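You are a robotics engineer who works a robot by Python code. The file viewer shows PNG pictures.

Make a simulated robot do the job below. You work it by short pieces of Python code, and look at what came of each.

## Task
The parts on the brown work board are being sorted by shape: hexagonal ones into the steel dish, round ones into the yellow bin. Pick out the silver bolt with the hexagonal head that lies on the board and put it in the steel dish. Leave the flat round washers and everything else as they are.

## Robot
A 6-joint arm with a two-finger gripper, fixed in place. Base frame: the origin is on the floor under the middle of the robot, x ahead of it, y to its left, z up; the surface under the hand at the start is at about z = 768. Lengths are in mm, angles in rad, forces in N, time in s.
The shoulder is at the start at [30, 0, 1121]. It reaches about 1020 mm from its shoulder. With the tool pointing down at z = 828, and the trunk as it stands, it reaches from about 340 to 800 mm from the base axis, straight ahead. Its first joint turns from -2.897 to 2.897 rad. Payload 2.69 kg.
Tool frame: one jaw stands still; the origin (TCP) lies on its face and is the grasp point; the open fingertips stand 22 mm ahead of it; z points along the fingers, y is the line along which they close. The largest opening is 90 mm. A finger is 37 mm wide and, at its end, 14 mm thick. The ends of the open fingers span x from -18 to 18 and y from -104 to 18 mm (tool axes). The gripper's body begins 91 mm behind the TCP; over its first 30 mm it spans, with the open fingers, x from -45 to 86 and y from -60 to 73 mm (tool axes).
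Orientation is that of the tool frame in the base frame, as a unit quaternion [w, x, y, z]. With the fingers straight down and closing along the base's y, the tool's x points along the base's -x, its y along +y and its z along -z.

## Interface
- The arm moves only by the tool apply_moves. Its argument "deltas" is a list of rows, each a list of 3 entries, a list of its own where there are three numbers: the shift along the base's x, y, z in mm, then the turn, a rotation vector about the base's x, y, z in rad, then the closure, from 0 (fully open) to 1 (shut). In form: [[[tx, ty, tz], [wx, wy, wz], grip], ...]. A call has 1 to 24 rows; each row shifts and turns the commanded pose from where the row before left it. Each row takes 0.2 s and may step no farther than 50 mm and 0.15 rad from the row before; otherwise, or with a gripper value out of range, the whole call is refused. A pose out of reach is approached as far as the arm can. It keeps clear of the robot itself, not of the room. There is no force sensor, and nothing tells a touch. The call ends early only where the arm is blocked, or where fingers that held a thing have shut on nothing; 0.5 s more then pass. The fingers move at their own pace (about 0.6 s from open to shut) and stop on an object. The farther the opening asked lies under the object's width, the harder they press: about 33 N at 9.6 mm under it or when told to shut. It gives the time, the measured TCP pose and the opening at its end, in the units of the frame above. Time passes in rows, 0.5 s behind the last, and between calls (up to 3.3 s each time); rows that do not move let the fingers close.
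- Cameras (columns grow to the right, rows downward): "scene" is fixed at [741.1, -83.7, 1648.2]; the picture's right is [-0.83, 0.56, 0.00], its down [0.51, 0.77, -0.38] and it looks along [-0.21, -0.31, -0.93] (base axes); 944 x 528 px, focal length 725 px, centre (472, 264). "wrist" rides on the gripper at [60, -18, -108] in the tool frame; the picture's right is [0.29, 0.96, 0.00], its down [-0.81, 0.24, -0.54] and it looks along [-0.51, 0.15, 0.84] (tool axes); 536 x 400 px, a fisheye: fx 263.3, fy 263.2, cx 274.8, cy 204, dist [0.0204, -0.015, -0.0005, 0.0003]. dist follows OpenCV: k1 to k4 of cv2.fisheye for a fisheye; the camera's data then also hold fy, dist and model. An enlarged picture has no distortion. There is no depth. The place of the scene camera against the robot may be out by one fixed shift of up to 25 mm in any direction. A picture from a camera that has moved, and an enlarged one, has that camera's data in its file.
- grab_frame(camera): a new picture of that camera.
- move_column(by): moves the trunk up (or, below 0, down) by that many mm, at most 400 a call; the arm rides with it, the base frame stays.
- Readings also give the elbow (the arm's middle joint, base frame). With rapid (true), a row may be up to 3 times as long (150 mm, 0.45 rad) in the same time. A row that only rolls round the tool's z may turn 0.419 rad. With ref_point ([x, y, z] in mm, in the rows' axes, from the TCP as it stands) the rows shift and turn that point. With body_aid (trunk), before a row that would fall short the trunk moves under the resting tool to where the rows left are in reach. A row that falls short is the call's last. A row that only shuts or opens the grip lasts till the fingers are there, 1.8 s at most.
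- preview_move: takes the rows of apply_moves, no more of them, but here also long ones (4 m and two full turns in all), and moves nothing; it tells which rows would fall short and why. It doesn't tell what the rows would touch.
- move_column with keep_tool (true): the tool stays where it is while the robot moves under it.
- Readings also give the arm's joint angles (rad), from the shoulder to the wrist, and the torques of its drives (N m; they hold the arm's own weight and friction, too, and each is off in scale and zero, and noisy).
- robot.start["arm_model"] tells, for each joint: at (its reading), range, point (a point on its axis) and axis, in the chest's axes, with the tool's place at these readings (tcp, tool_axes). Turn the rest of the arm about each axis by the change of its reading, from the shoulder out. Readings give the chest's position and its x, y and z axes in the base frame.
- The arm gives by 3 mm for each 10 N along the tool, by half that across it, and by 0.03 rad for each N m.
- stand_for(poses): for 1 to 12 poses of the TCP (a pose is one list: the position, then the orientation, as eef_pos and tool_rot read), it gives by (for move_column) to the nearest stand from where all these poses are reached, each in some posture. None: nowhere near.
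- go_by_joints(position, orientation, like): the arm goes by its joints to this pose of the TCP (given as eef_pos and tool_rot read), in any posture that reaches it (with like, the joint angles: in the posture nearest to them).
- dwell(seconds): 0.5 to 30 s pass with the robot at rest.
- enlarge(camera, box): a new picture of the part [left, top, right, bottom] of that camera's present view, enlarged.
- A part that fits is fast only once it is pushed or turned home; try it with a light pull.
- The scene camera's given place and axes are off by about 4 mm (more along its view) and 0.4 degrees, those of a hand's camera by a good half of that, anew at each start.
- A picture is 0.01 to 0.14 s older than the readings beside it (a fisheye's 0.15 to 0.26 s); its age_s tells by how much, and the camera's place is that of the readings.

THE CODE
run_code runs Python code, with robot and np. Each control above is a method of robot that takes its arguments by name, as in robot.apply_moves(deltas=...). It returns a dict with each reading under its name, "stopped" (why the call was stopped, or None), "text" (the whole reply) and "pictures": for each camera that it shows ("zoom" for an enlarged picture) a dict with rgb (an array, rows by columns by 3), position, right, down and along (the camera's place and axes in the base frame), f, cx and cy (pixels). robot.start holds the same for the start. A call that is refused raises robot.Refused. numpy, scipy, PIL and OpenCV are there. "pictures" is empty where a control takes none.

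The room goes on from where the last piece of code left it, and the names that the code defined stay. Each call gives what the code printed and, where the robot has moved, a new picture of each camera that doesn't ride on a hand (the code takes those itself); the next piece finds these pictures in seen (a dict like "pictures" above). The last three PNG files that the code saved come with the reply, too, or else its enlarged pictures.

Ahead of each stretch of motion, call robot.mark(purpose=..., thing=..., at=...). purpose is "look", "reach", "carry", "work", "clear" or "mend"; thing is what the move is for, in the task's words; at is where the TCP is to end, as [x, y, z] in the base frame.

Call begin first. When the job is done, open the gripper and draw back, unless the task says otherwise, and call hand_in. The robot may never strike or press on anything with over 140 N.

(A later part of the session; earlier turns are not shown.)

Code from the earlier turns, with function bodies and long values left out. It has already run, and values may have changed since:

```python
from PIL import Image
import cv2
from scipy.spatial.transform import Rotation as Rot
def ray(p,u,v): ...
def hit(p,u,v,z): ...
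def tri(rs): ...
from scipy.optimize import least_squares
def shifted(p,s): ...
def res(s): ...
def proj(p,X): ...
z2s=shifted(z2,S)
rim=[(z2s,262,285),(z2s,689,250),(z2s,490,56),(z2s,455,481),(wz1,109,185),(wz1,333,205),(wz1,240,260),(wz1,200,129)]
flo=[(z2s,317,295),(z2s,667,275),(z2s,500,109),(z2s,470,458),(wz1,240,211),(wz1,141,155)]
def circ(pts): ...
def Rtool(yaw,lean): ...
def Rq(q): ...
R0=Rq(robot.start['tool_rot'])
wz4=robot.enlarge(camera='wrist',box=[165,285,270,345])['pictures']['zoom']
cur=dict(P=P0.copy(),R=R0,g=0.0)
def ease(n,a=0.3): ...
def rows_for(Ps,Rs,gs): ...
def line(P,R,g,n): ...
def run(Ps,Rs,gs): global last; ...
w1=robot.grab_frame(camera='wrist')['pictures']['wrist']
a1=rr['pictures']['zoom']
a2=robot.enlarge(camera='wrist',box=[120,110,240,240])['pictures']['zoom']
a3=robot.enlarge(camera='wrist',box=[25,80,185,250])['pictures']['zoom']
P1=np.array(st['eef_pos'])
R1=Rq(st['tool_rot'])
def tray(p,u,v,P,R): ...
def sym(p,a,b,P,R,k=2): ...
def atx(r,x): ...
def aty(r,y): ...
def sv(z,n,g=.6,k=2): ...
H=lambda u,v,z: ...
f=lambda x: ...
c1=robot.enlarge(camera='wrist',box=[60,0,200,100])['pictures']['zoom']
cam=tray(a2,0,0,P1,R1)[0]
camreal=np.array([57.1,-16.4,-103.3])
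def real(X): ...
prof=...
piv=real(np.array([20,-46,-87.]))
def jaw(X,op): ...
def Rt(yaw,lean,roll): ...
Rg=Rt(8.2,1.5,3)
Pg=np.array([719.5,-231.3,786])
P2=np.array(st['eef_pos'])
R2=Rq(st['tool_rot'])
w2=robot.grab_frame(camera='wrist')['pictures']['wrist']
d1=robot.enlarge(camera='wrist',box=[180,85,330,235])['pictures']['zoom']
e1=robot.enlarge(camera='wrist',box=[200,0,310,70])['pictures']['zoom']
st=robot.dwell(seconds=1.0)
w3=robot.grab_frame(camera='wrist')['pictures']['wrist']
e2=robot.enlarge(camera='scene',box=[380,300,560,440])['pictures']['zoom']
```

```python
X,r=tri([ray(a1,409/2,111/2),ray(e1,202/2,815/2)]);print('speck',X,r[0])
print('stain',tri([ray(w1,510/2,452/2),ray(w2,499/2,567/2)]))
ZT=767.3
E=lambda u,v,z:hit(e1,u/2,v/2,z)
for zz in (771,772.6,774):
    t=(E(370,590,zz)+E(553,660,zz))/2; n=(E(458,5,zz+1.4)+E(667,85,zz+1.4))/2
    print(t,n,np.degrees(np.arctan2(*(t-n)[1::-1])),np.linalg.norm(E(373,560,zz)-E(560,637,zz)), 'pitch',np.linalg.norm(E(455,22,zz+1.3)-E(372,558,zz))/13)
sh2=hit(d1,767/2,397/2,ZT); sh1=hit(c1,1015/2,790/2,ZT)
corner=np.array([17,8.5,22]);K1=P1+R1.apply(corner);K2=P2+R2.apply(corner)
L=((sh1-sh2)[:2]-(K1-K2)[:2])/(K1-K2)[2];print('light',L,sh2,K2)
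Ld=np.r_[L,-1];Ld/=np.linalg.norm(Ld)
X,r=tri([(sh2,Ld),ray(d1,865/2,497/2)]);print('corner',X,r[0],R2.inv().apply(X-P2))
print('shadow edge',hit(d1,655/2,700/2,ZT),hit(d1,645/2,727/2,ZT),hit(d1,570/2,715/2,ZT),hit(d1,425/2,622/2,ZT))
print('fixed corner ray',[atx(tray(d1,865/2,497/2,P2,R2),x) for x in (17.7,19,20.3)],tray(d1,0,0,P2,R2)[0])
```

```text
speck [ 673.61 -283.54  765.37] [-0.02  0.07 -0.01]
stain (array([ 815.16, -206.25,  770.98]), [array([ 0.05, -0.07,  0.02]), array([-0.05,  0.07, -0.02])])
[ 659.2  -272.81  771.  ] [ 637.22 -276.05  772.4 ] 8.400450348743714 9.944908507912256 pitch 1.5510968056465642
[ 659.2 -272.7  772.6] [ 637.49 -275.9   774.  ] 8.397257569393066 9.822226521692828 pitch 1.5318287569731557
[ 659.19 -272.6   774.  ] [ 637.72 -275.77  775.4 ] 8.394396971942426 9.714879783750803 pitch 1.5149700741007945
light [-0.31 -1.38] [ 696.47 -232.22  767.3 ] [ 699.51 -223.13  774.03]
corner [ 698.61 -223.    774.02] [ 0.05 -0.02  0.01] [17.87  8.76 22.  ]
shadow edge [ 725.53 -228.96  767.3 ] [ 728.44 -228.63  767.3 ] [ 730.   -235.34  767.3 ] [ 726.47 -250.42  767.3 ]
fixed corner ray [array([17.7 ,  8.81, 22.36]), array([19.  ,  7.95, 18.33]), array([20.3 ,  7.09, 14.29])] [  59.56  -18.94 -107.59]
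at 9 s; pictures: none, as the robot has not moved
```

```python
Lt=R1.inv().apply(Ld); nrm=np.array([0,Lt[2],-Lt[1]]);nrm/=np.linalg.norm(nrm);print(Lt,nrm)
for n,q in [('fix',(1003,845)),('fix2',(1015,810)),('mov',(778,775)),('mov2',(785,750))]:
    T=R1.inv().apply(hit(c1,q[0]/2,q[1]/2,ZT)-P1);print(n,T,T@nrm)
print(np.array([0,8.5,22])@nrm, np.array([0,-43.5,14.5])@nrm+7)
print('lip now',sym(d1,(447,500),(386,762),P2,R2))
g=cv2.GaussianBlur(c1['rgb'][:,:,0].astype(float),(0,0),1.5)[320:470,340:536]
Image.fromarray(np.clip((cv2.resize(g,None,fx=5,fy=5,interpolation=cv2.INTER_CUBIC)-75)*4,0,255).astype('uint8')).save('g.png')
```

```text
[ 0.36 -0.76  0.54] [0.   0.58 0.82]
fix [ 48.67 -87.7   89.96] 22.676664739084096
fix2 [ 57.63 -84.75  88.86] 23.48044474610601
mov [  47.09 -146.12   90.31] -10.822669241732001
mov2 [  53.15 -143.24   89.56] -9.772291689535185
22.863701728863212 -6.3264511580616904
lip now (array([ 11.57, -22.74,  12.94]), np.float64(0.03865913501863792))
at 9 s; pictures: g.png
```

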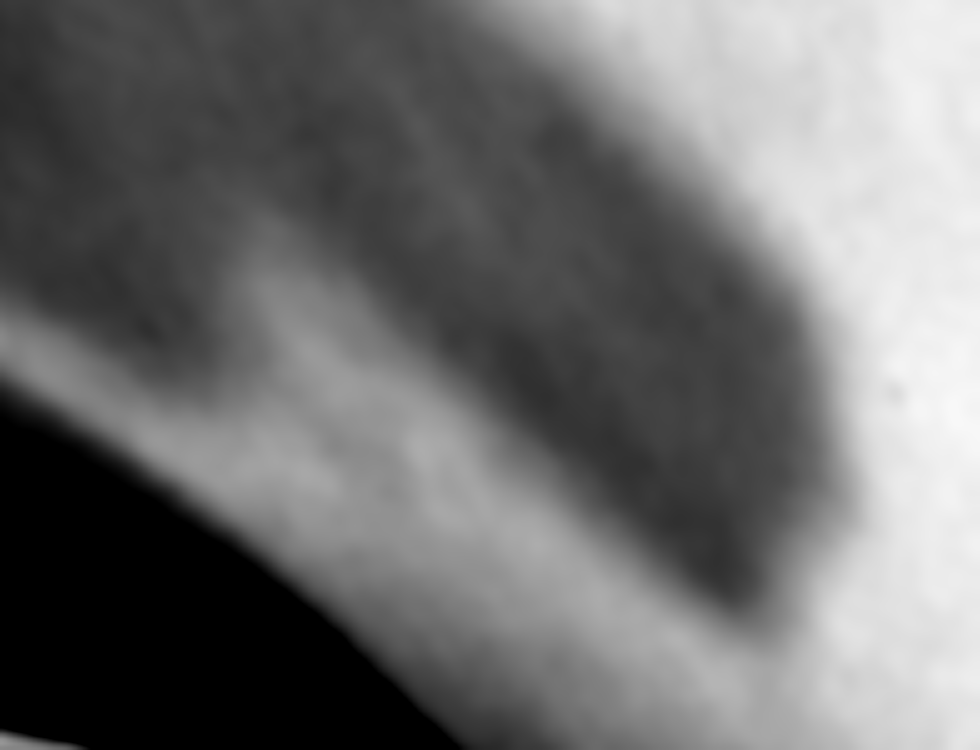

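```python
Rg=Rt(-81.6,0,0); Pt=np.array([664.5,-272.8,807.])
n=15;s=ease(n,0.25);t=(np.arange(n)+1)/n
rv=(Rg*cur['R'].inv()).as_rotvec()
Ps=[cur['P']+(Pt-cur['P'])*k+[0,0,22*np.sin(np.pi*tt)] for k,tt in zip(s,t)]
Rs=[Rot.from_rotvec(rv*k)*cur['R'] for k in s]
gs=[0.765]*5+[0.24]*10
rows=rows_for(Ps,Rs,gs);print(max(np.linalg.norm(r[1]) for r in rows))
pv=robot.preview_move(deltas=rows)['text'];print(pv)
assert 'every row' in pv
robot.mark(purpose='reach',thing='silver bolt with the hexagonal head',at=[661,-272,791])
run(Ps,Rs,gs)
st=robot.dwell(seconds=0.5);P3=np.array(st['eef_pos']);R3=Rq(st['tool_rot']);print(P3,st['joint torques'])
w4=robot.grab_frame(camera='wrist')['pictures']['wrist']
Image.fromarray(w4['rgb']).resize((1072,800),Image.LANCZOS).save('w4.png')
f1=robot.enlarge(camera='wrist',box=[130,85,310,245])['pictures']['zoom'];sv(f1,'f1',.8)
```

```text
0.13924704080758302
every row is in reach
t: 11.9
eef_pos: [664.0, -273.2, 809.1]
tool_rot: [-0.004, 0.653, 0.758, -0.001]
gripper_width: 68.7
joint angles: [0.408, 1.103, 0.0, 1.192, 0.002, 0.852, 1.014]
joint torques: [-0.39, -35.12, -0.21, -8.62, -0.03, -0.01, 0.03]
elbow: [381.2, -153.8, 1269.1]
joints allow a turn about the tool's z of: [1.92, -4.014]
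trunk travel left (down, up): [-190.0, 350.0]
chest position: [4.6, -1.9, 1120.7]
chest axes: [[1.0, 0.0, -0.004], [0.0, 1.0, 0.0016], [0.004, -0.0016, 1.0]]
[ 662.6 -272.   808.8] [0.05, -34.8, -0.06, -8.46, -0.1, 0.0, -0.1]
at 12 s; pictures: scene, w4.png, f1.png
```

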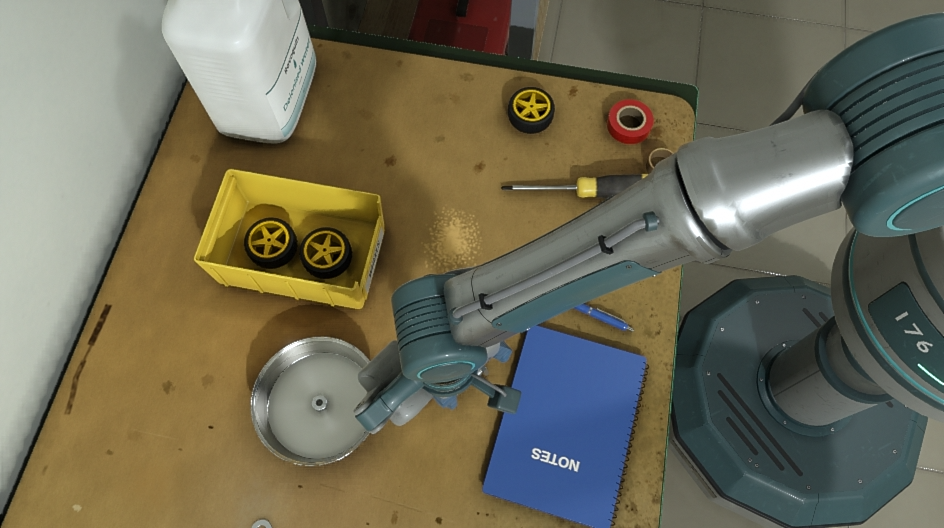

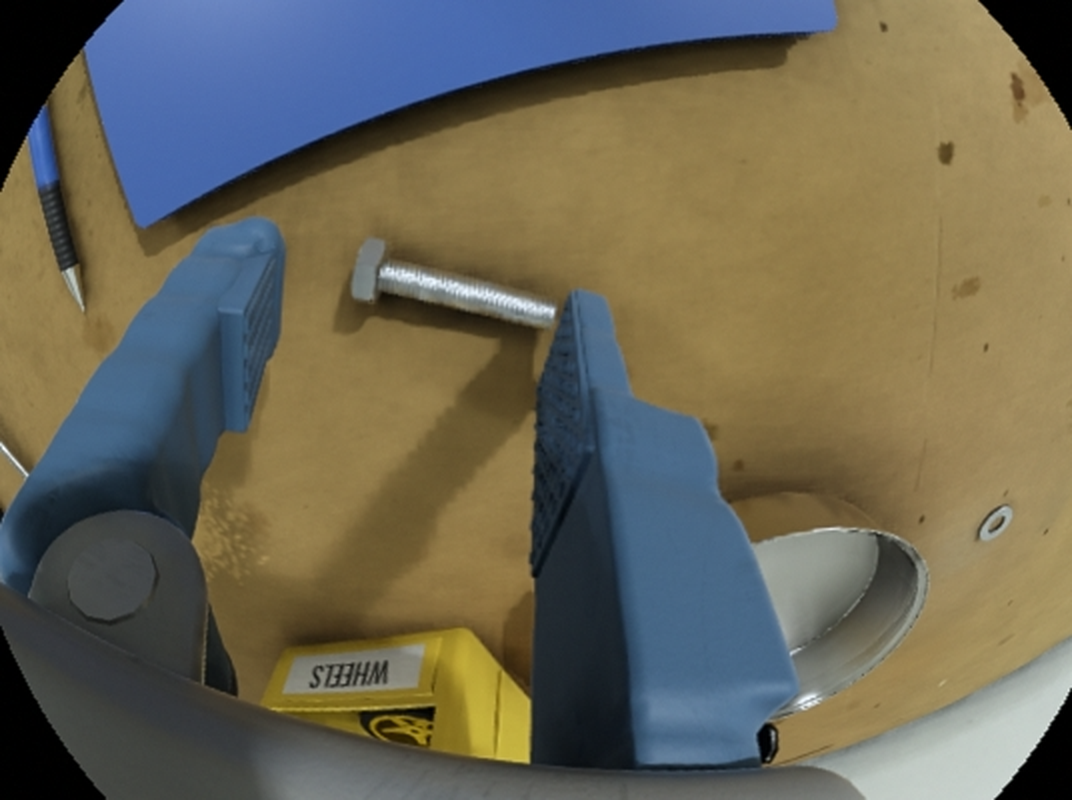

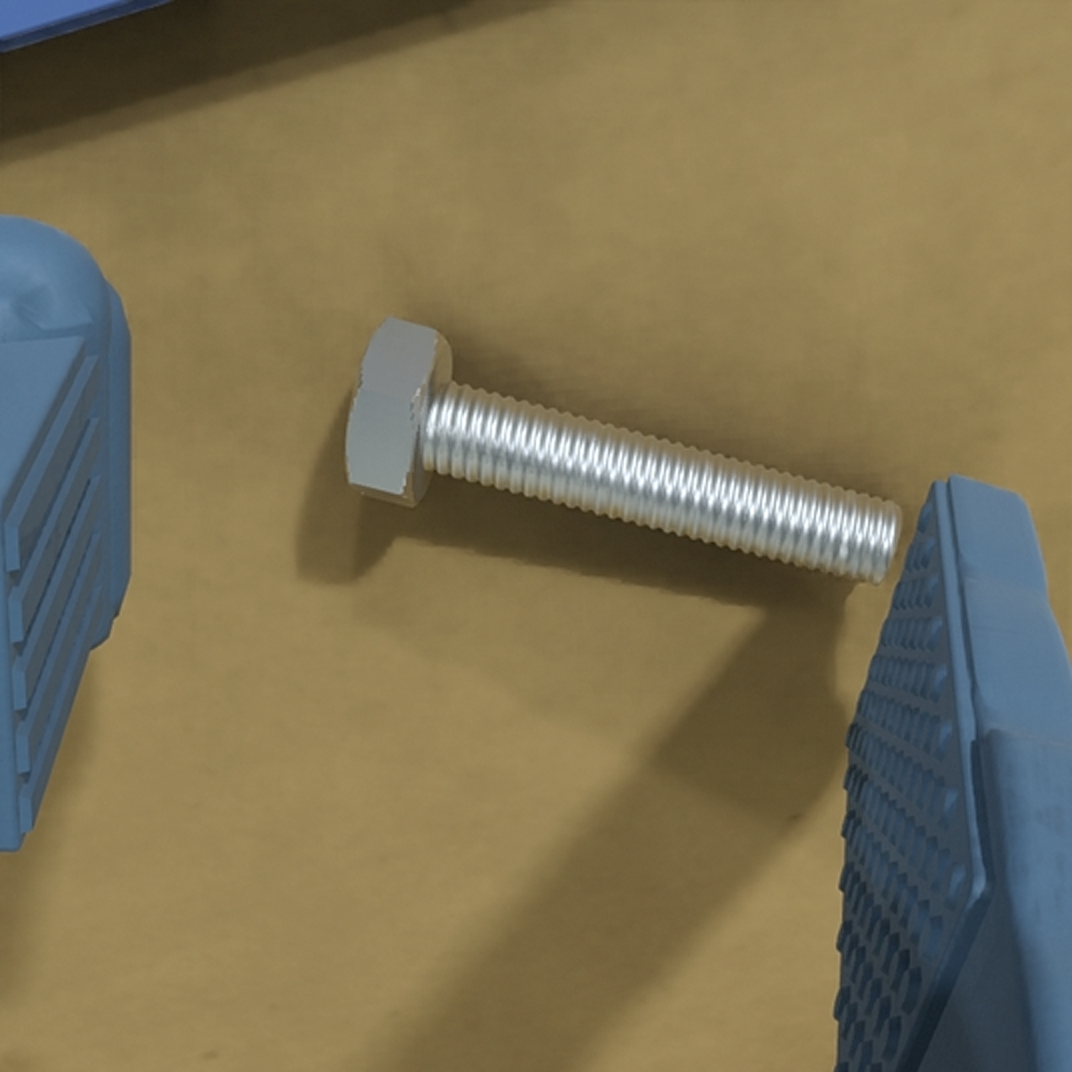

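```python
F=lambda u,v,z:hit(f1,u/2,v/2,z)
for n,q in dict(tip=(893,545,772.4),neck=(432,426,775.7),headface=(353,436,784.2),headface2=(388,319,776),headback=(413,448,784)).items():
    X=F(*q);print(n,X,R3.inv().apply(X-P3))
print(sym(f1,(131,335),(131,578),P3,R3),tray(f1,0,0,P3,R3)[0])
print(tri([ray(f1,893/2,545/2),ray(e1,461/2,628/2)]))
print(tri([ray(f1,793/2,818/2),ray(e1,202/2,815/2),ray(a1,409/2,111/2)]))
print(cur['P'],P3)
```

```text
tip [ 662.14 -268.17  772.4 ] [ 3.69  0.37 36.42]
neck [ 610.71 -276.09  775.7 ] [  3.55 -51.69  33.47]
headface [ 605.22 -276.94  784.2 ] [  3.58 -57.3   25.  ]
headface2 [ 603.67 -266.97  776.  ] [ 13.63 -57.29  33.25]
headback [ 611.04 -275.62  784.  ] [  4.01 -51.36  25.17]
(array([ 12.23, -73.61,  13.2 ]), np.float64(0.005087688302827265)) [  60.47  -18.67 -108.49]
(array([ 661.41, -272.01,  765.26]), [array([-2.04, -1.22,  0.08]), array([ 2.04,  1.22, -0.08])])
(array([ 662.31, -276.53,  820.64]), [array([5.65, 1.1 , 0.5 ]), array([-5.15, -1.19, -0.39]), array([-0.5 ,  0.09, -0.11])])
[ 664.5 -272.8  807. ] [ 662.6 -272.   808.8]
at 12 s; pictures: none, as the robot has not moved
```

```python
ty=Rg.apply([0,1,0]);tx=Rg.apply([1,0,0]);Pb=cur['P'].copy()
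way=[(2.5,-1.5),(4.5,-5),(4.5,-10),(4.0,-15),(3.0,-18.0),(3.0,-18.0),(3.0,-18.0)]
Ps=[Pb+ty*a+tx*0.7+[0,0,b] for a,b in way]
robot.mark(purpose='reach',thing='silver bolt with the hexagonal head',at=[float(x) for x in Ps[-1]])
run(Ps,[Rg]*7,[0.24]*5+[0.52]*2)
P4=np.array(last['eef_pos']);R4=Rq(last['tool_rot'])
w5=robot.grab_frame(camera='wrist')['pictures']['wrist']
Image.fromarray(w5['rgb']).resize((1072,800),Image.LANCZOS).save('w5.png')
f2=robot.enlarge(camera='wrist',box=[130,85,310,245])['pictures']['zoom'];sv(f2,'f2',.8)
```

```text
t: 14.4
eef_pos: [666.0, -271.3, 791.0]
tool_rot: [0.001, 0.652, 0.759, 0.0]
gripper_width: 55.5
joint angles: [0.403, 1.134, 0.0, 1.178, 0.0, 0.824, 1.016]
joint torques: [-0.44, -34.85, -0.14, -8.89, -0.03, -0.14, -0.06]
elbow: [385.2, -153.5, 1259.1]
joints allow a turn about the tool's z of: [1.92, -4.014]
trunk travel left (down, up): [-190.0, 350.0]
chest position: [4.6, -1.8, 1120.7]
chest axes: [[1.0, 0.0, -0.004], [0.0, 1.0, 0.0015], [0.004, -0.0015, 1.0]]
at 14 s; pictures: scene, w5.png, f2.png
```

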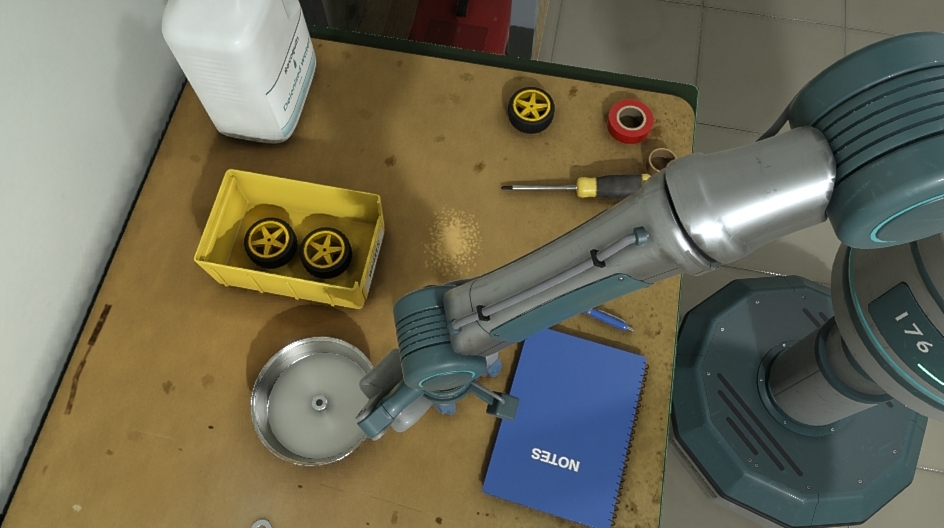

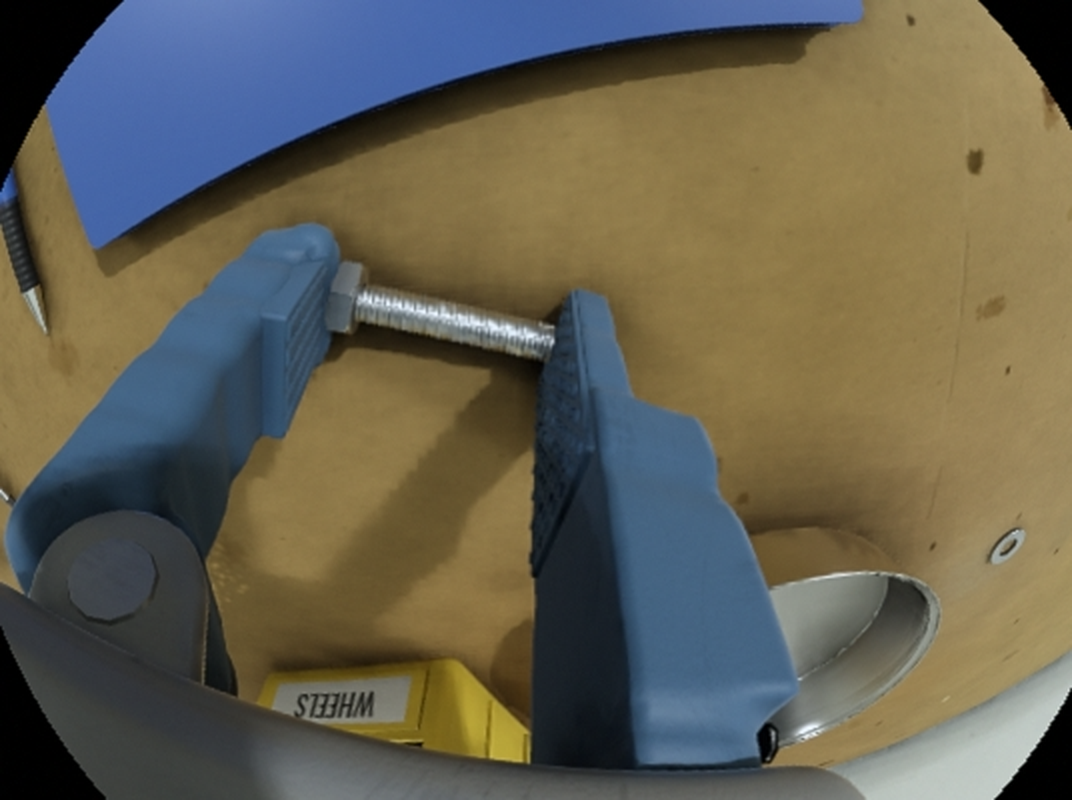

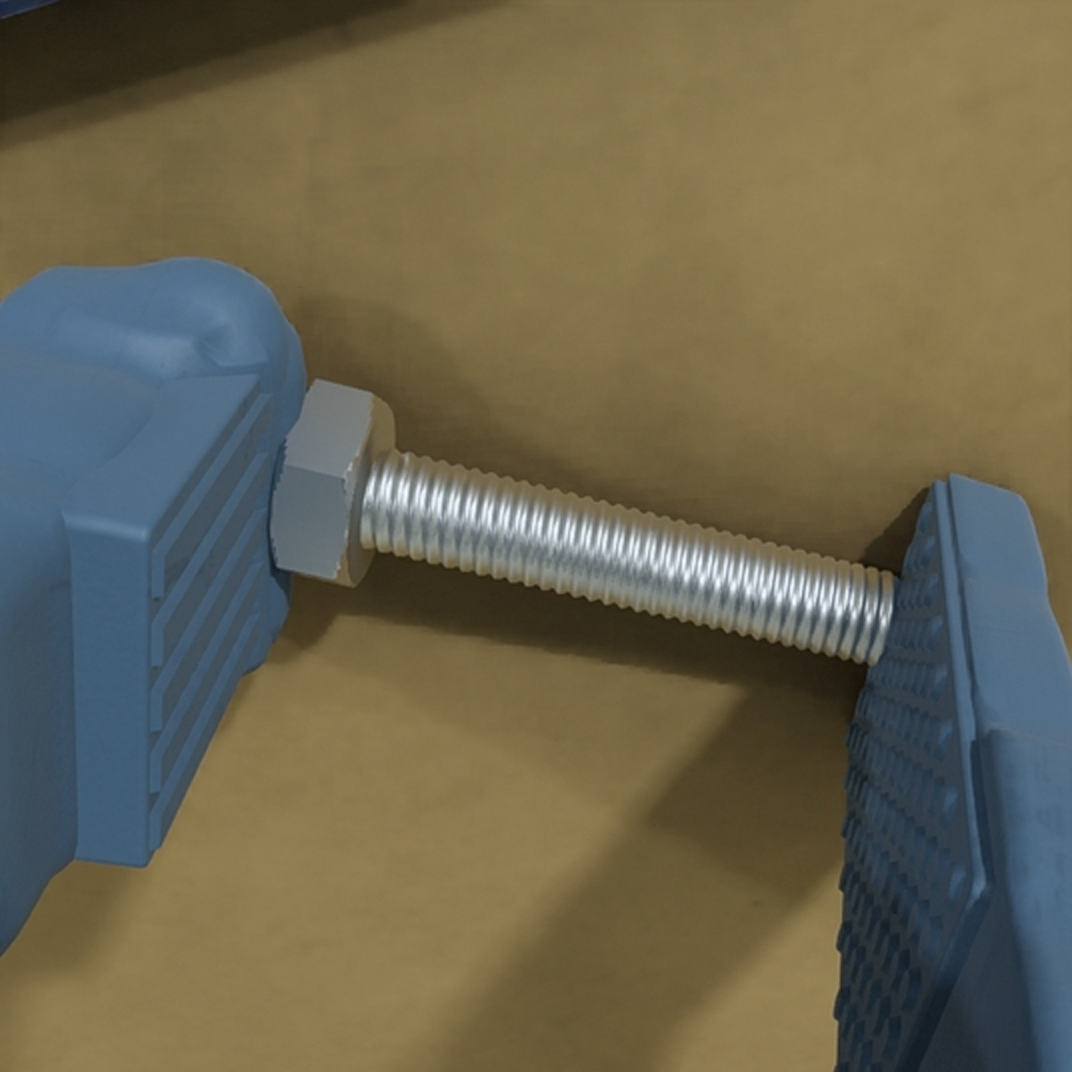

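```python
Rp=Rt(-25,13,0);Ph=np.array([791,-310.5,845.])
B=[cur['P'],cur['P']+[0,0,95],np.array([755,-299,895.]),Ph]
n=16;s=ease(n,0.25)
Ps=[(1-k)**3*B[0]+3*k*(1-k)**2*B[1]+3*k*k*(1-k)*B[2]+k**3*B[3] for k in s]
rv=(Rp*cur['R'].inv()).as_rotvec();sr=np.clip((s-0.06)/0.94,0,1)
Rs=[Rot.from_rotvec(rv*k)*cur['R'] for k in sr]
pts=np.array([[18,0,22],[-18,0,22],[18,14,22],[-18,14,22],[19,-72,20],[-19,-72,20],[0,-53,25]])
DC=np.array([795.5,-349.7])
for p_,r_ in zip(Ps,Rs):
    W=p_+r_.apply(pts);print(p_,W[:,2].min().round(1),np.linalg.norm(W[:,:2]-DC,axis=1))
pv=robot.preview_move(deltas=rows_for(Ps+[Ph-[0,0,42]],Rs+[Rp],[0.52]*(n+1)))['text'];print(pv)
assert 'every row' in pv
robot.mark(purpose='carry',thing='silver bolt with the hexagonal head, to the steel dish',at=[790,-310,807])
run(Ps,Rs,[0.52]*n)
st=robot.dwell(seconds=0.5);P5=np.array(st['eef_pos']);R5=Rq(st['tool_rot']);print(P5,st['joint torques'])
w6=robot.grab_frame(camera='wrist')['pictures']['wrist']
Image.fromarray(w6['rgb']).resize((1072,800),Image.LANCZOS).save('w6.png')
f3=robot.enlarge(camera='wrist',box=[90,50,350,280])['pictures']['zoom'];sv(f3,'f3',.9)
```

```text
[ 667.39 -271.68  791.94] 766.9 [162.1  139.18 152.45 127.82 219.76 202.5  193.73]
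[ 667.81 -271.81  800.44] 775.4 [161.68 138.74 152.05 127.39 219.33 202.07 193.3 ]
[ 669.56 -272.35  813.52] 788.3 [160.21 136.24 150.96 125.24 216.57 198.49 190.34]
[ 674.02 -273.75  829.61] 804.0 [156.3  130.19 147.94 120.03 209.66 189.89 183.07]
[ 681.62 -276.12  844.86] 818.9 [149.24 120.79 142.05 111.79 198.78 177.21 171.88]
[ 691.42 -279.18  856.85] 830.7 [139.91 109.29 134.05 101.68 185.22 162.02 158.12]
[ 702.93 -282.78  865.66] 839.3 [128.81  96.25 124.46  90.33 169.51 144.91 142.33]
[ 715.68 -286.77  871.38] 845.0 [116.46  82.29 113.81  78.48 152.23 126.51 125.05]
[ 729.18 -291.    874.07] 847.8 [103.41  68.12 102.66  66.95 133.94 107.48 106.83]
[ 742.95 -295.32  873.81] 847.7 [ 90.2   54.6   91.56  56.79 115.28  88.58  88.25]
[ 756.49 -299.58  870.7 ] 844.9 [77.41 42.92 81.09 49.21 96.9  70.73 69.91]
[ 769.34 -303.63  864.81] 839.4 [65.63 34.77 71.77 45.27 79.56 55.21 52.49]
[ 779.63 -306.88  857.44] 832.2 [56.6  31.87 64.9  44.97 65.94 44.94 38.7 ]
[ 786.24 -308.98  850.93] 825.6 [51.08 32.27 60.83 46.16 57.49 40.3  30.17]
[ 789.86 -310.14  846.54] 821.1 [48.17 33.26 58.72 47.26 53.06 38.76 25.81]
[ 791.  -310.5  845. ] 819.5 [47.28 33.68 58.08 47.66 51.71 38.45 24.52]
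every row is in reach
t: 18.7
eef_pos: [789.5, -309.7, 847.9]
tool_rot: [0.111, 0.214, 0.97, -0.024]
gripper_width: 55.5
joint angles: [0.384, 1.3, 0.0, 0.667, -0.012, 0.944, 0.056]
joint torques: [-0.17, -37.74, -0.64, -11.45, -0.15, -0.36, -0.02]
elbow: [400.9, -153.2, 1191.9]
joints allow a turn about the tool's z of: [2.967, -2.967]
trunk travel left (down, up): [-190.0, 350.0]
chest position: [5.0, -1.9, 1120.7]
chest axes: [[1.0, 0.0, -0.0043], [0.0, 1.0, 0.0016], [0.0043, -0.0016, 1.0]]
[ 789.5 -309.7  847.7] [-0.02, -38.09, -0.27, -10.75, -0.14, -0.47, 0.0]
at 19 s; pictures: scene, w6.png, f3.png
```

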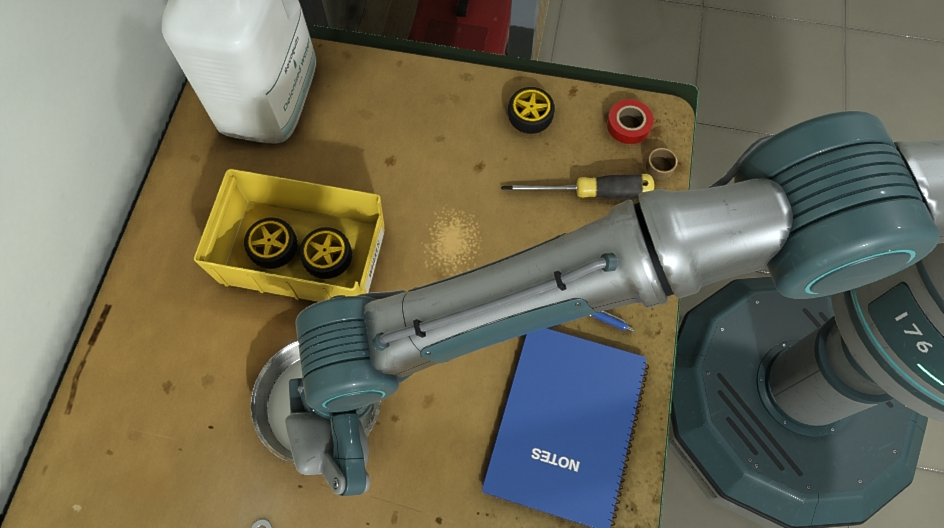

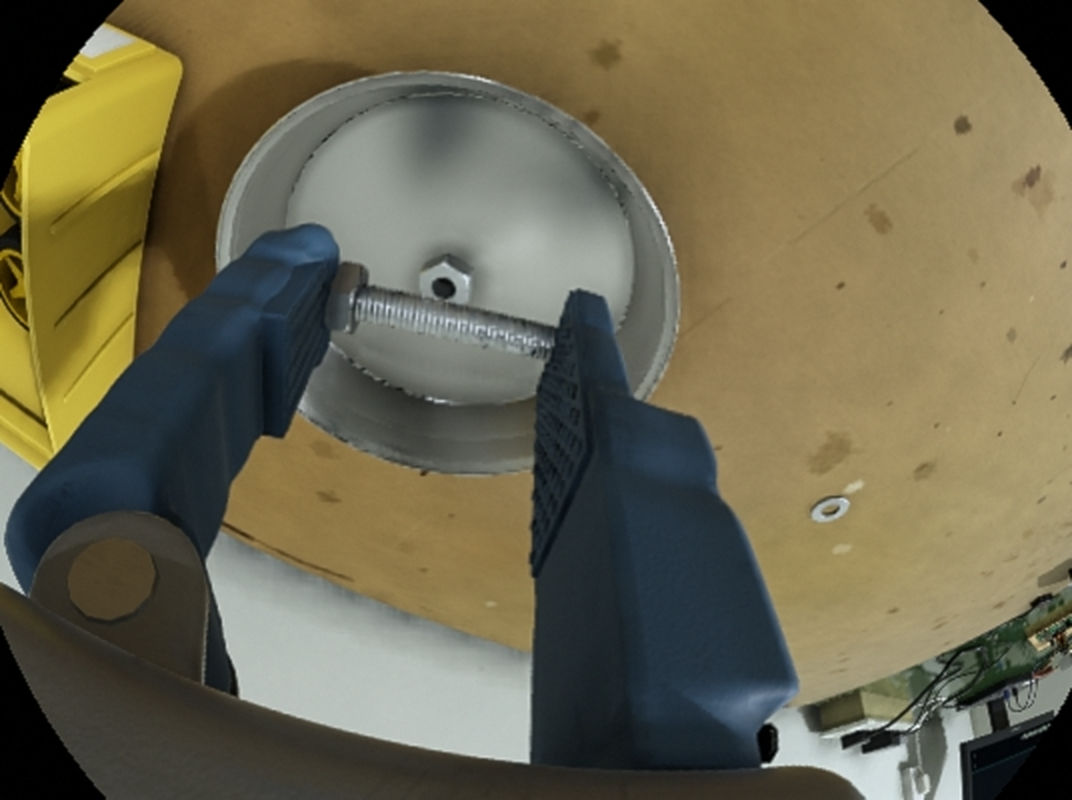

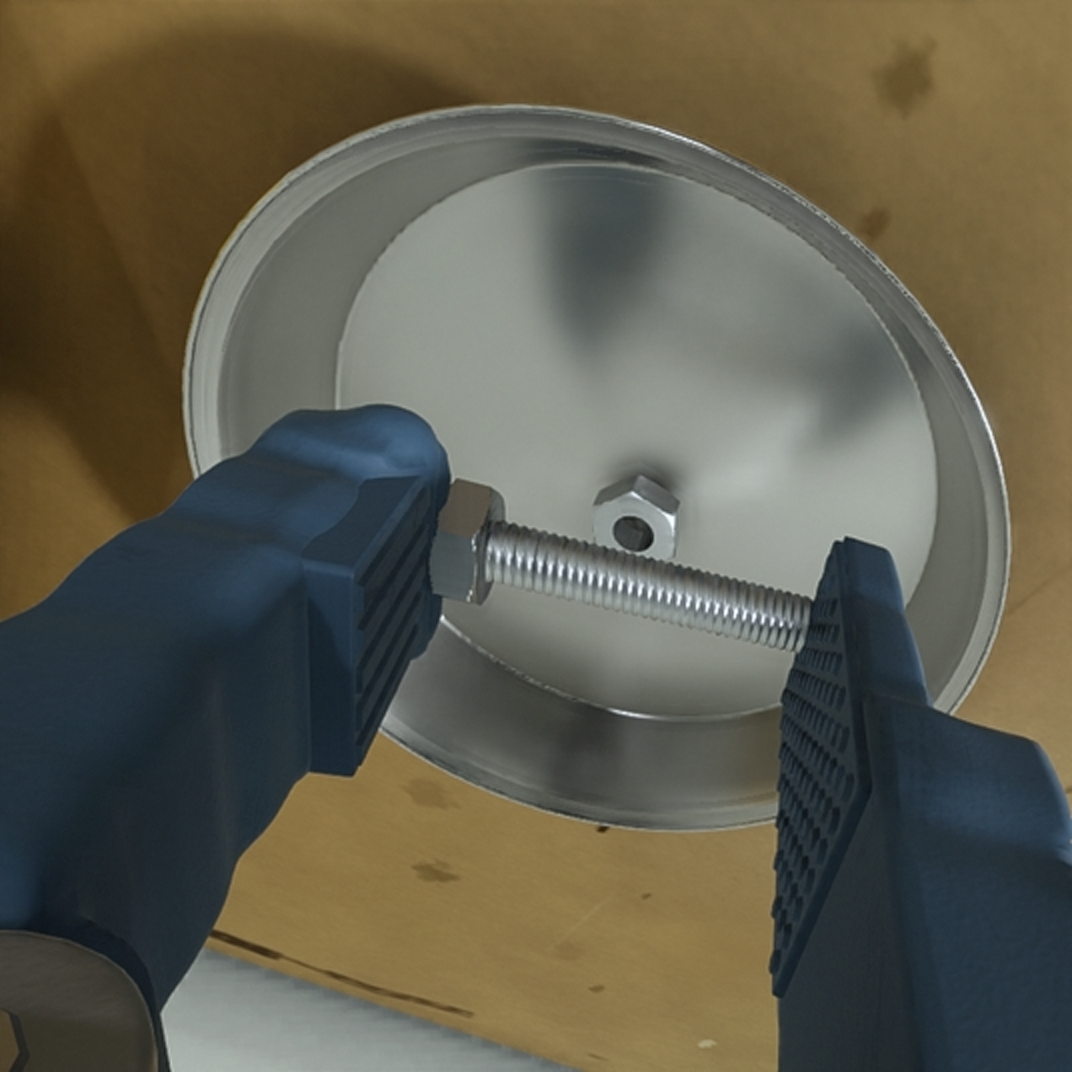

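```python
dl=np.array([-2.8,0.8,3.0])
f3c=shifted(f3,R5.apply(dl))
rim3=[(f3c,u/2,v/2) for u,v in [(183,400),(520,104),(1012,550),(670,831),(390,737),(800,196),(260,198),(960,700)]]
flo3=[(f3c,u/2,v/2) for u,v in [(338,380),(575,163),(937,490),(690,718),(445,622),(400,232),(850,280),(560,693)]]
def circR(pts,R):
    f=lambda x:[np.linalg.norm(hit(*q,x[2])[:2]-x[:2])-R for q in pts]
    r=least_squares(f,[800,-350,790]);return r.x,r.fun
print('scene radii',[np.linalg.norm(hit(*rim[0],811)-hit(*rim[1],811))/2,np.linalg.norm(hit(*rim[2],811)-hit(*rim[3],811))/2,np.linalg.norm(hit(*flo[0],781)-hit(*flo[1],781))/2,np.linalg.norm(hit(*flo[2],781)-hit(*flo[3],781))/2])
print(circR(rim3,75.1));print(circR(flo3,63.5))
for zz in (786,789,792):
    print(hit(f3c,633/2,533/2,zz),np.linalg.norm(hit(f3c,593/2,508/2,zz)-hit(f3c,678/2,521/2,zz)), np.linalg.norm(hit(z2s,461,277,zz)-hit(z2s,512,267,zz)))
a1c=shifted(a1,R1.apply(dl));a3c=shifted(a3,R1.apply(dl));w2c=shifted(w2,R2.apply(dl));wz4c=shifted(wz4,R0.apply(dl))
print('nut',tri([ray(f3c,633/2,533/2),ray(a3c,757/2,630/2),ray(w2c,119/2,432/2),ray(wz4c,230,255)]))
print('stain',tri([ray(f3c,905/2,77/2),ray(a1c,192/2,602/2),ray(wz4c,374,166)]))
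for op in (55.5,63):
  for t in [[18,9,22],[0,18,5],[18,22,-24],[19,-op-16,14],[16,-op-21,0],[16,-op-20,-10],[2,-30,17],[-18,0,22],[-19,-op,14]]:
    W=P5+R5.apply(t)-[0,0,41];print(op,t,W,np.linalg.norm(W[:2]-circR(flo3,63.5)[0][:2]).round(1))
```

```text
scene radii [np.float64(74.93525847043824), np.float64(75.10912839261675), np.float64(63.46579390759041), np.float64(63.554056273294954)]
(array([ 794.8 , -350.34,  809.56]), array([-0.13,  0.09,  0.27,  0.38, -0.16, -0.02,  0.07, -0.5 ]))
(array([ 794.64, -350.15,  780.42]), array([-0.32, -0.1 , -0.05, -0.18,  0.32,  0.13,  0.17,  0.02]))
[ 796.72 -351.72  786.  ] 17.975002406972337 18.55024518536063
[ 794.99 -350.54  789.  ] 17.617433571494107 18.48593811103773
[ 793.27 -349.36  792.  ] 17.259864736015736 18.421631036714828
nut (array([ 794.07, -350.38,  789.04]), [array([-0.68, -0.01, -0.38]), array([-0.13,  1.02, -0.68]), array([ 1.14, -0.3 ,  1.59]), array([-0.34, -0.71, -0.53])])
stain (array([ 729.3 , -288.88,  768.15]), [array([-0.21,  0.18, -0.02]), array([0.2 , 0.19, 0.07]), array([ 0.01, -0.36, -0.04])])
55.5 [18, 9, 22] [ 781.89 -296.23  781.21] 55.4
55.5 [0, 18, 5] [ 798.1  -293.84  801.85] 56.4
55.5 [18, 22, -24] [ 777.92 -280.1   826.04] 72.0
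55.5 [19, -71.5, 14] [ 745.5  -368.09  788.71] 52.3
55.5 [16, -76.5, 0] [ 743.18 -372.54  803.02] 56.1
55.5 [16, -75.5, -10] [ 741.55 -370.69  812.76] 56.9
55.5 [2, -30, 17] [ 778.6  -337.7   789.66] 20.3
55.5 [-18, 0, 22] [ 809.92 -319.15  789.33] 34.6
55.5 [-19, -55.5, 14] [ 785.82 -369.16  797.3 ] 21.0
63 [18, 9, 22] [ 781.89 -296.23  781.21] 55.4
63 [0, 18, 5] [ 798.1  -293.84  801.85] 56.4
63 [18, 22, -24] [ 777.92 -280.1   826.04] 72.0
63 [19, -79, 14] [ 742.35 -374.9   788.7 ] 57.9
63 [16, -84, 0] [ 740.03 -379.35  803.01] 61.9
63 [16, -83, -10] [ 738.39 -377.5   812.75] 62.5
63 [2, -30, 17] [ 778.6  -337.7   789.66] 20.3
63 [-18, 0, 22] [ 809.92 -319.15  789.33] 34.6
63 [-19, -63, 14] [ 782.66 -375.96  797.29] 28.5
at 19 s; pictures: none, as the robot has not moved
```

```python
robot.mark(purpose='carry',thing='silver bolt with the hexagonal head, into the steel dish',at=[790,-310,807])
run(*line(cur['P']+[0,0,-41],Rp,0.52,6))
w7=robot.grab_frame(camera='wrist')['pictures']['wrist']
f4=robot.enlarge(camera='wrist',box=[90,50,350,280])['pictures']['zoom'];sv(f4,'f4',.9)
```

```text
t: 20.6
eef_pos: [790.9, -309.5, 806.8]
tool_rot: [0.111, 0.214, 0.97, -0.024]
gripper_width: 55.5
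joint angles: [0.384, 1.377, 0.0, 0.618, -0.012, 0.916, 0.056]
joint torques: [-0.08, -35.04, -0.06, -9.55, -0.09, -0.48, -0.03]
elbow: [406.1, -151.1, 1162.7]
joints allow a turn about the tool's z of: [2.967, -2.967]
trunk travel left (down, up): [-190.0, 350.0]
chest position: [4.8, -1.8, 1120.8]
chest axes: [[1.0, 0.0, -0.0041], [0.0, 1.0, 0.0015], [0.0041, -0.0015, 1.0]]
at 21 s; pictures: scene, f4.png
```

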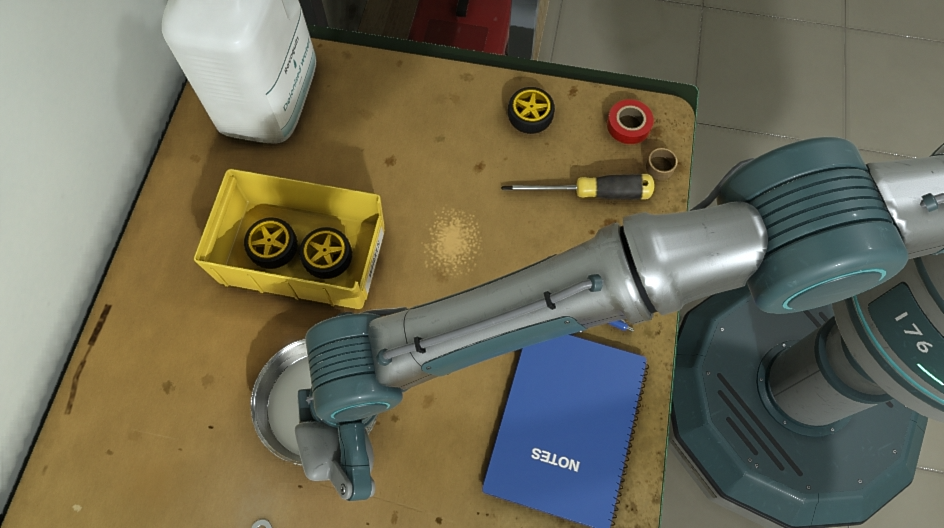

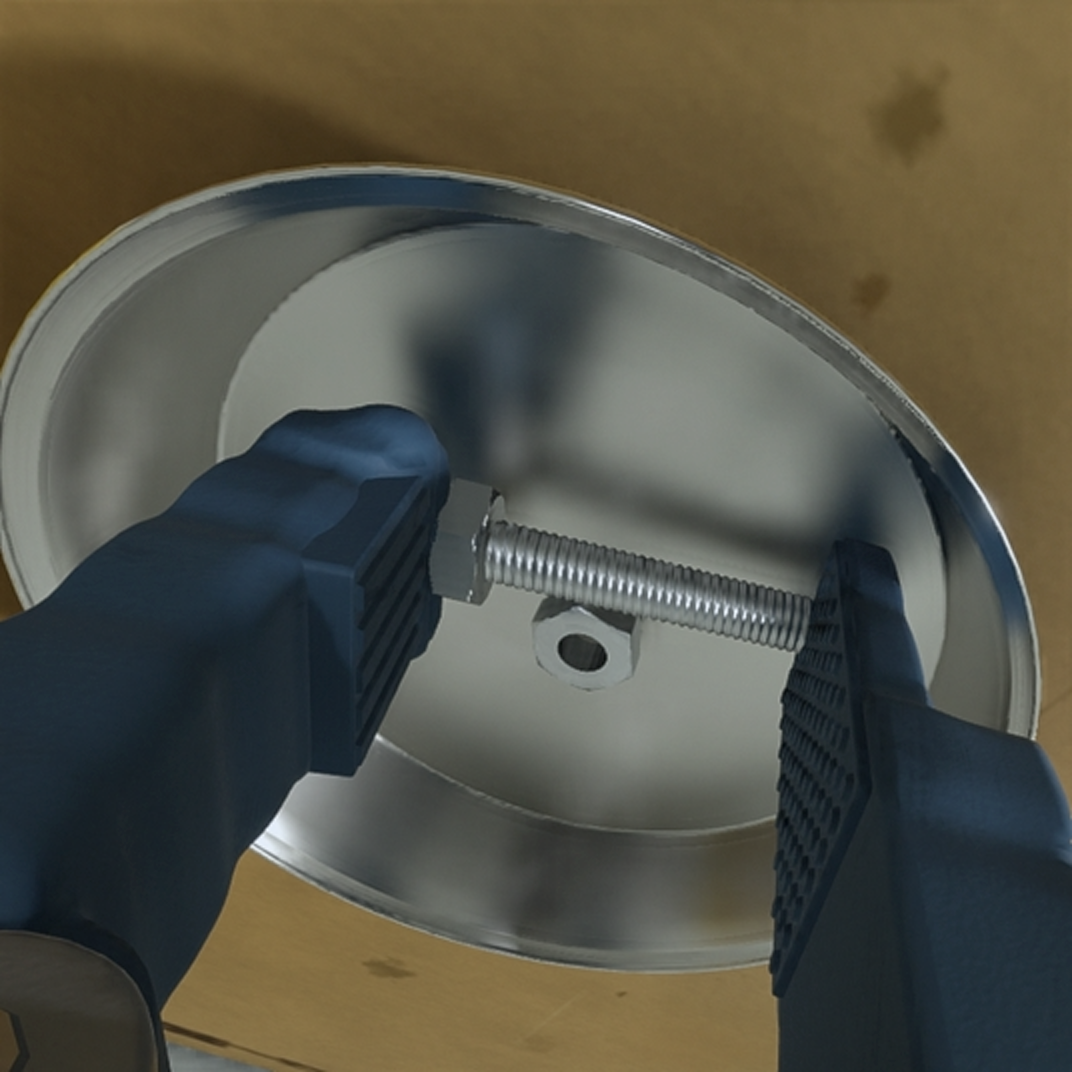

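```python
ty=Rp.apply([0,1,0]);Pa=cur['P'].copy();Pe=np.array([640,-255,960.])
B=[Pa+ty*2.5+[0,0,1],Pa+ty*2.5+[0,0,100],np.array([750,-290,950.]),Pe]
n=12;s=ease(n,0.3)
Ps=[Pa,Pa,B[0]]+[(1-k)**3*B[0]+3*k*(1-k)**2*B[1]+3*k*k*(1-k)*B[2]+k**3*B[3] for k in s]
gs=[0.29 if p_[2]<920 else 0.0 for p_ in Ps]
pv=robot.preview_move(deltas=rows_for(Ps,[Rp]*len(Ps),gs))['text'];print(pv);assert 'every row' in pv
robot.mark(purpose='clear',thing='silver bolt in the steel dish',at=[640,-255,960])
run(Ps,[Rp]*len(Ps),gs)
g1=robot.enlarge(camera='scene',box=[230,320,400,480])['pictures']['zoom'];Image.fromarray(g1['rgb']).save('g1.png')
w8=robot.grab_frame(camera='wrist')['pictures']['wrist']
Image.fromarray(w8['rgb']).resize((1072,800),Image.LANCZOS).save('w8.png')
```

```text
every row is in reach
t: 24.7
eef_pos: [637.8, -254.2, 962.8]
tool_rot: [0.11, 0.214, 0.97, -0.026]
gripper_width: 90.2
joint angles: [0.393, 0.695, 0.0, 1.574, -0.021, 0.644, 0.056]
joint torques: [0.8, -28.44, -0.26, -9.41, -0.14, -0.39, -0.05]
elbow: [298.6, -111.8, 1406.9]
joints allow a turn about the tool's z of: [2.967, -2.967]
trunk travel left (down, up): [-190.0, 350.0]
chest position: [4.0, -1.5, 1120.7]
chest axes: [[1.0, 0.0, -0.0034], [0.0, 1.0, 0.0012], [0.0034, -0.0012, 1.0]]
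at 25 s; pictures: scene, g1.png, w8.png
```

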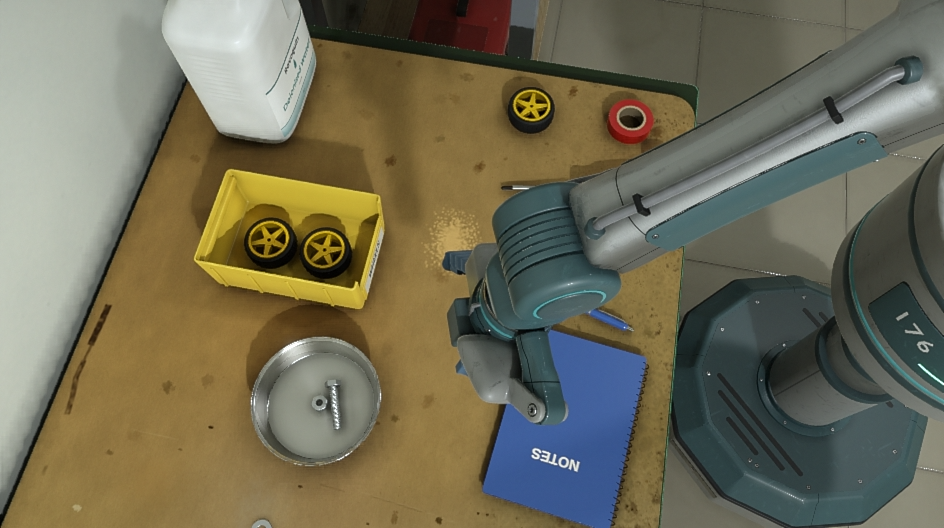

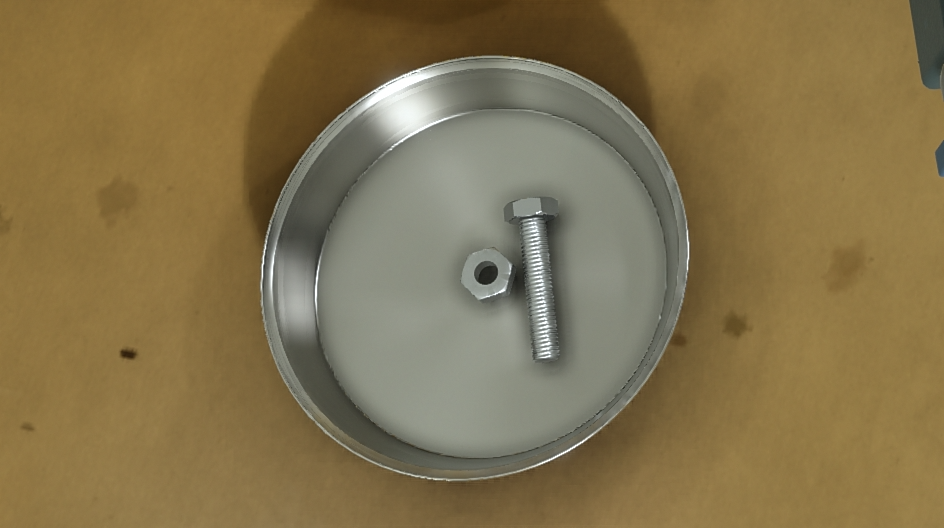

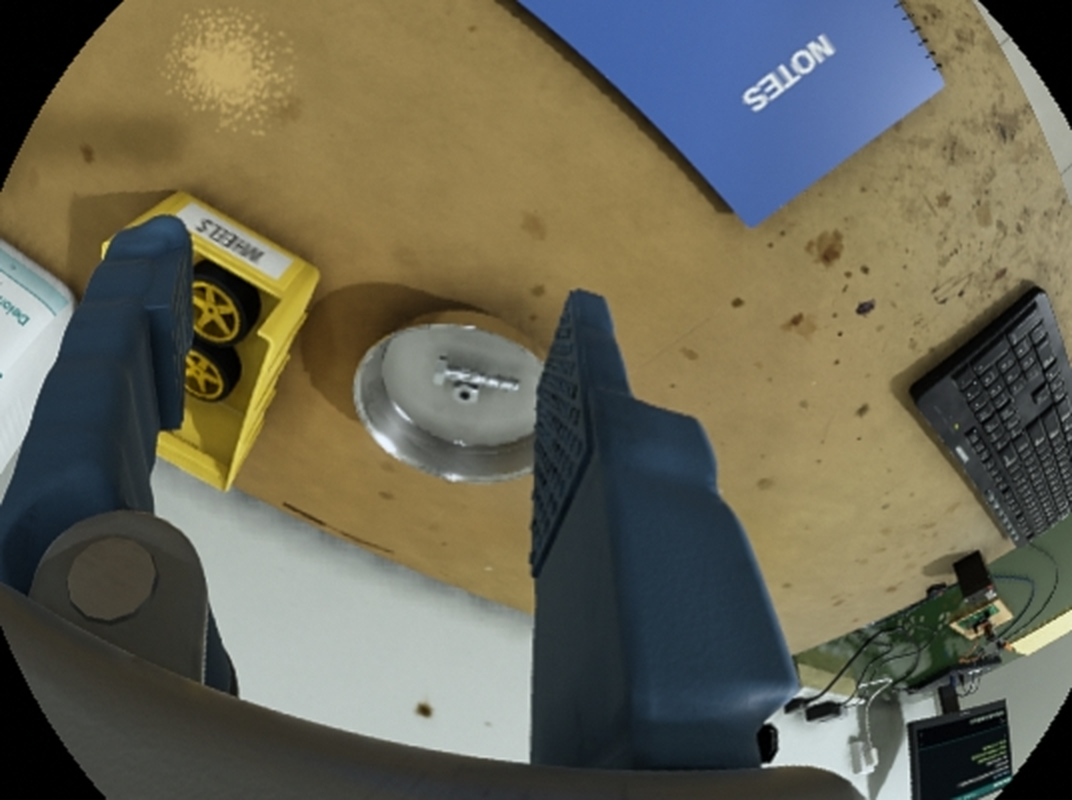

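Request:
hand_in()

```text
Handed in.
```

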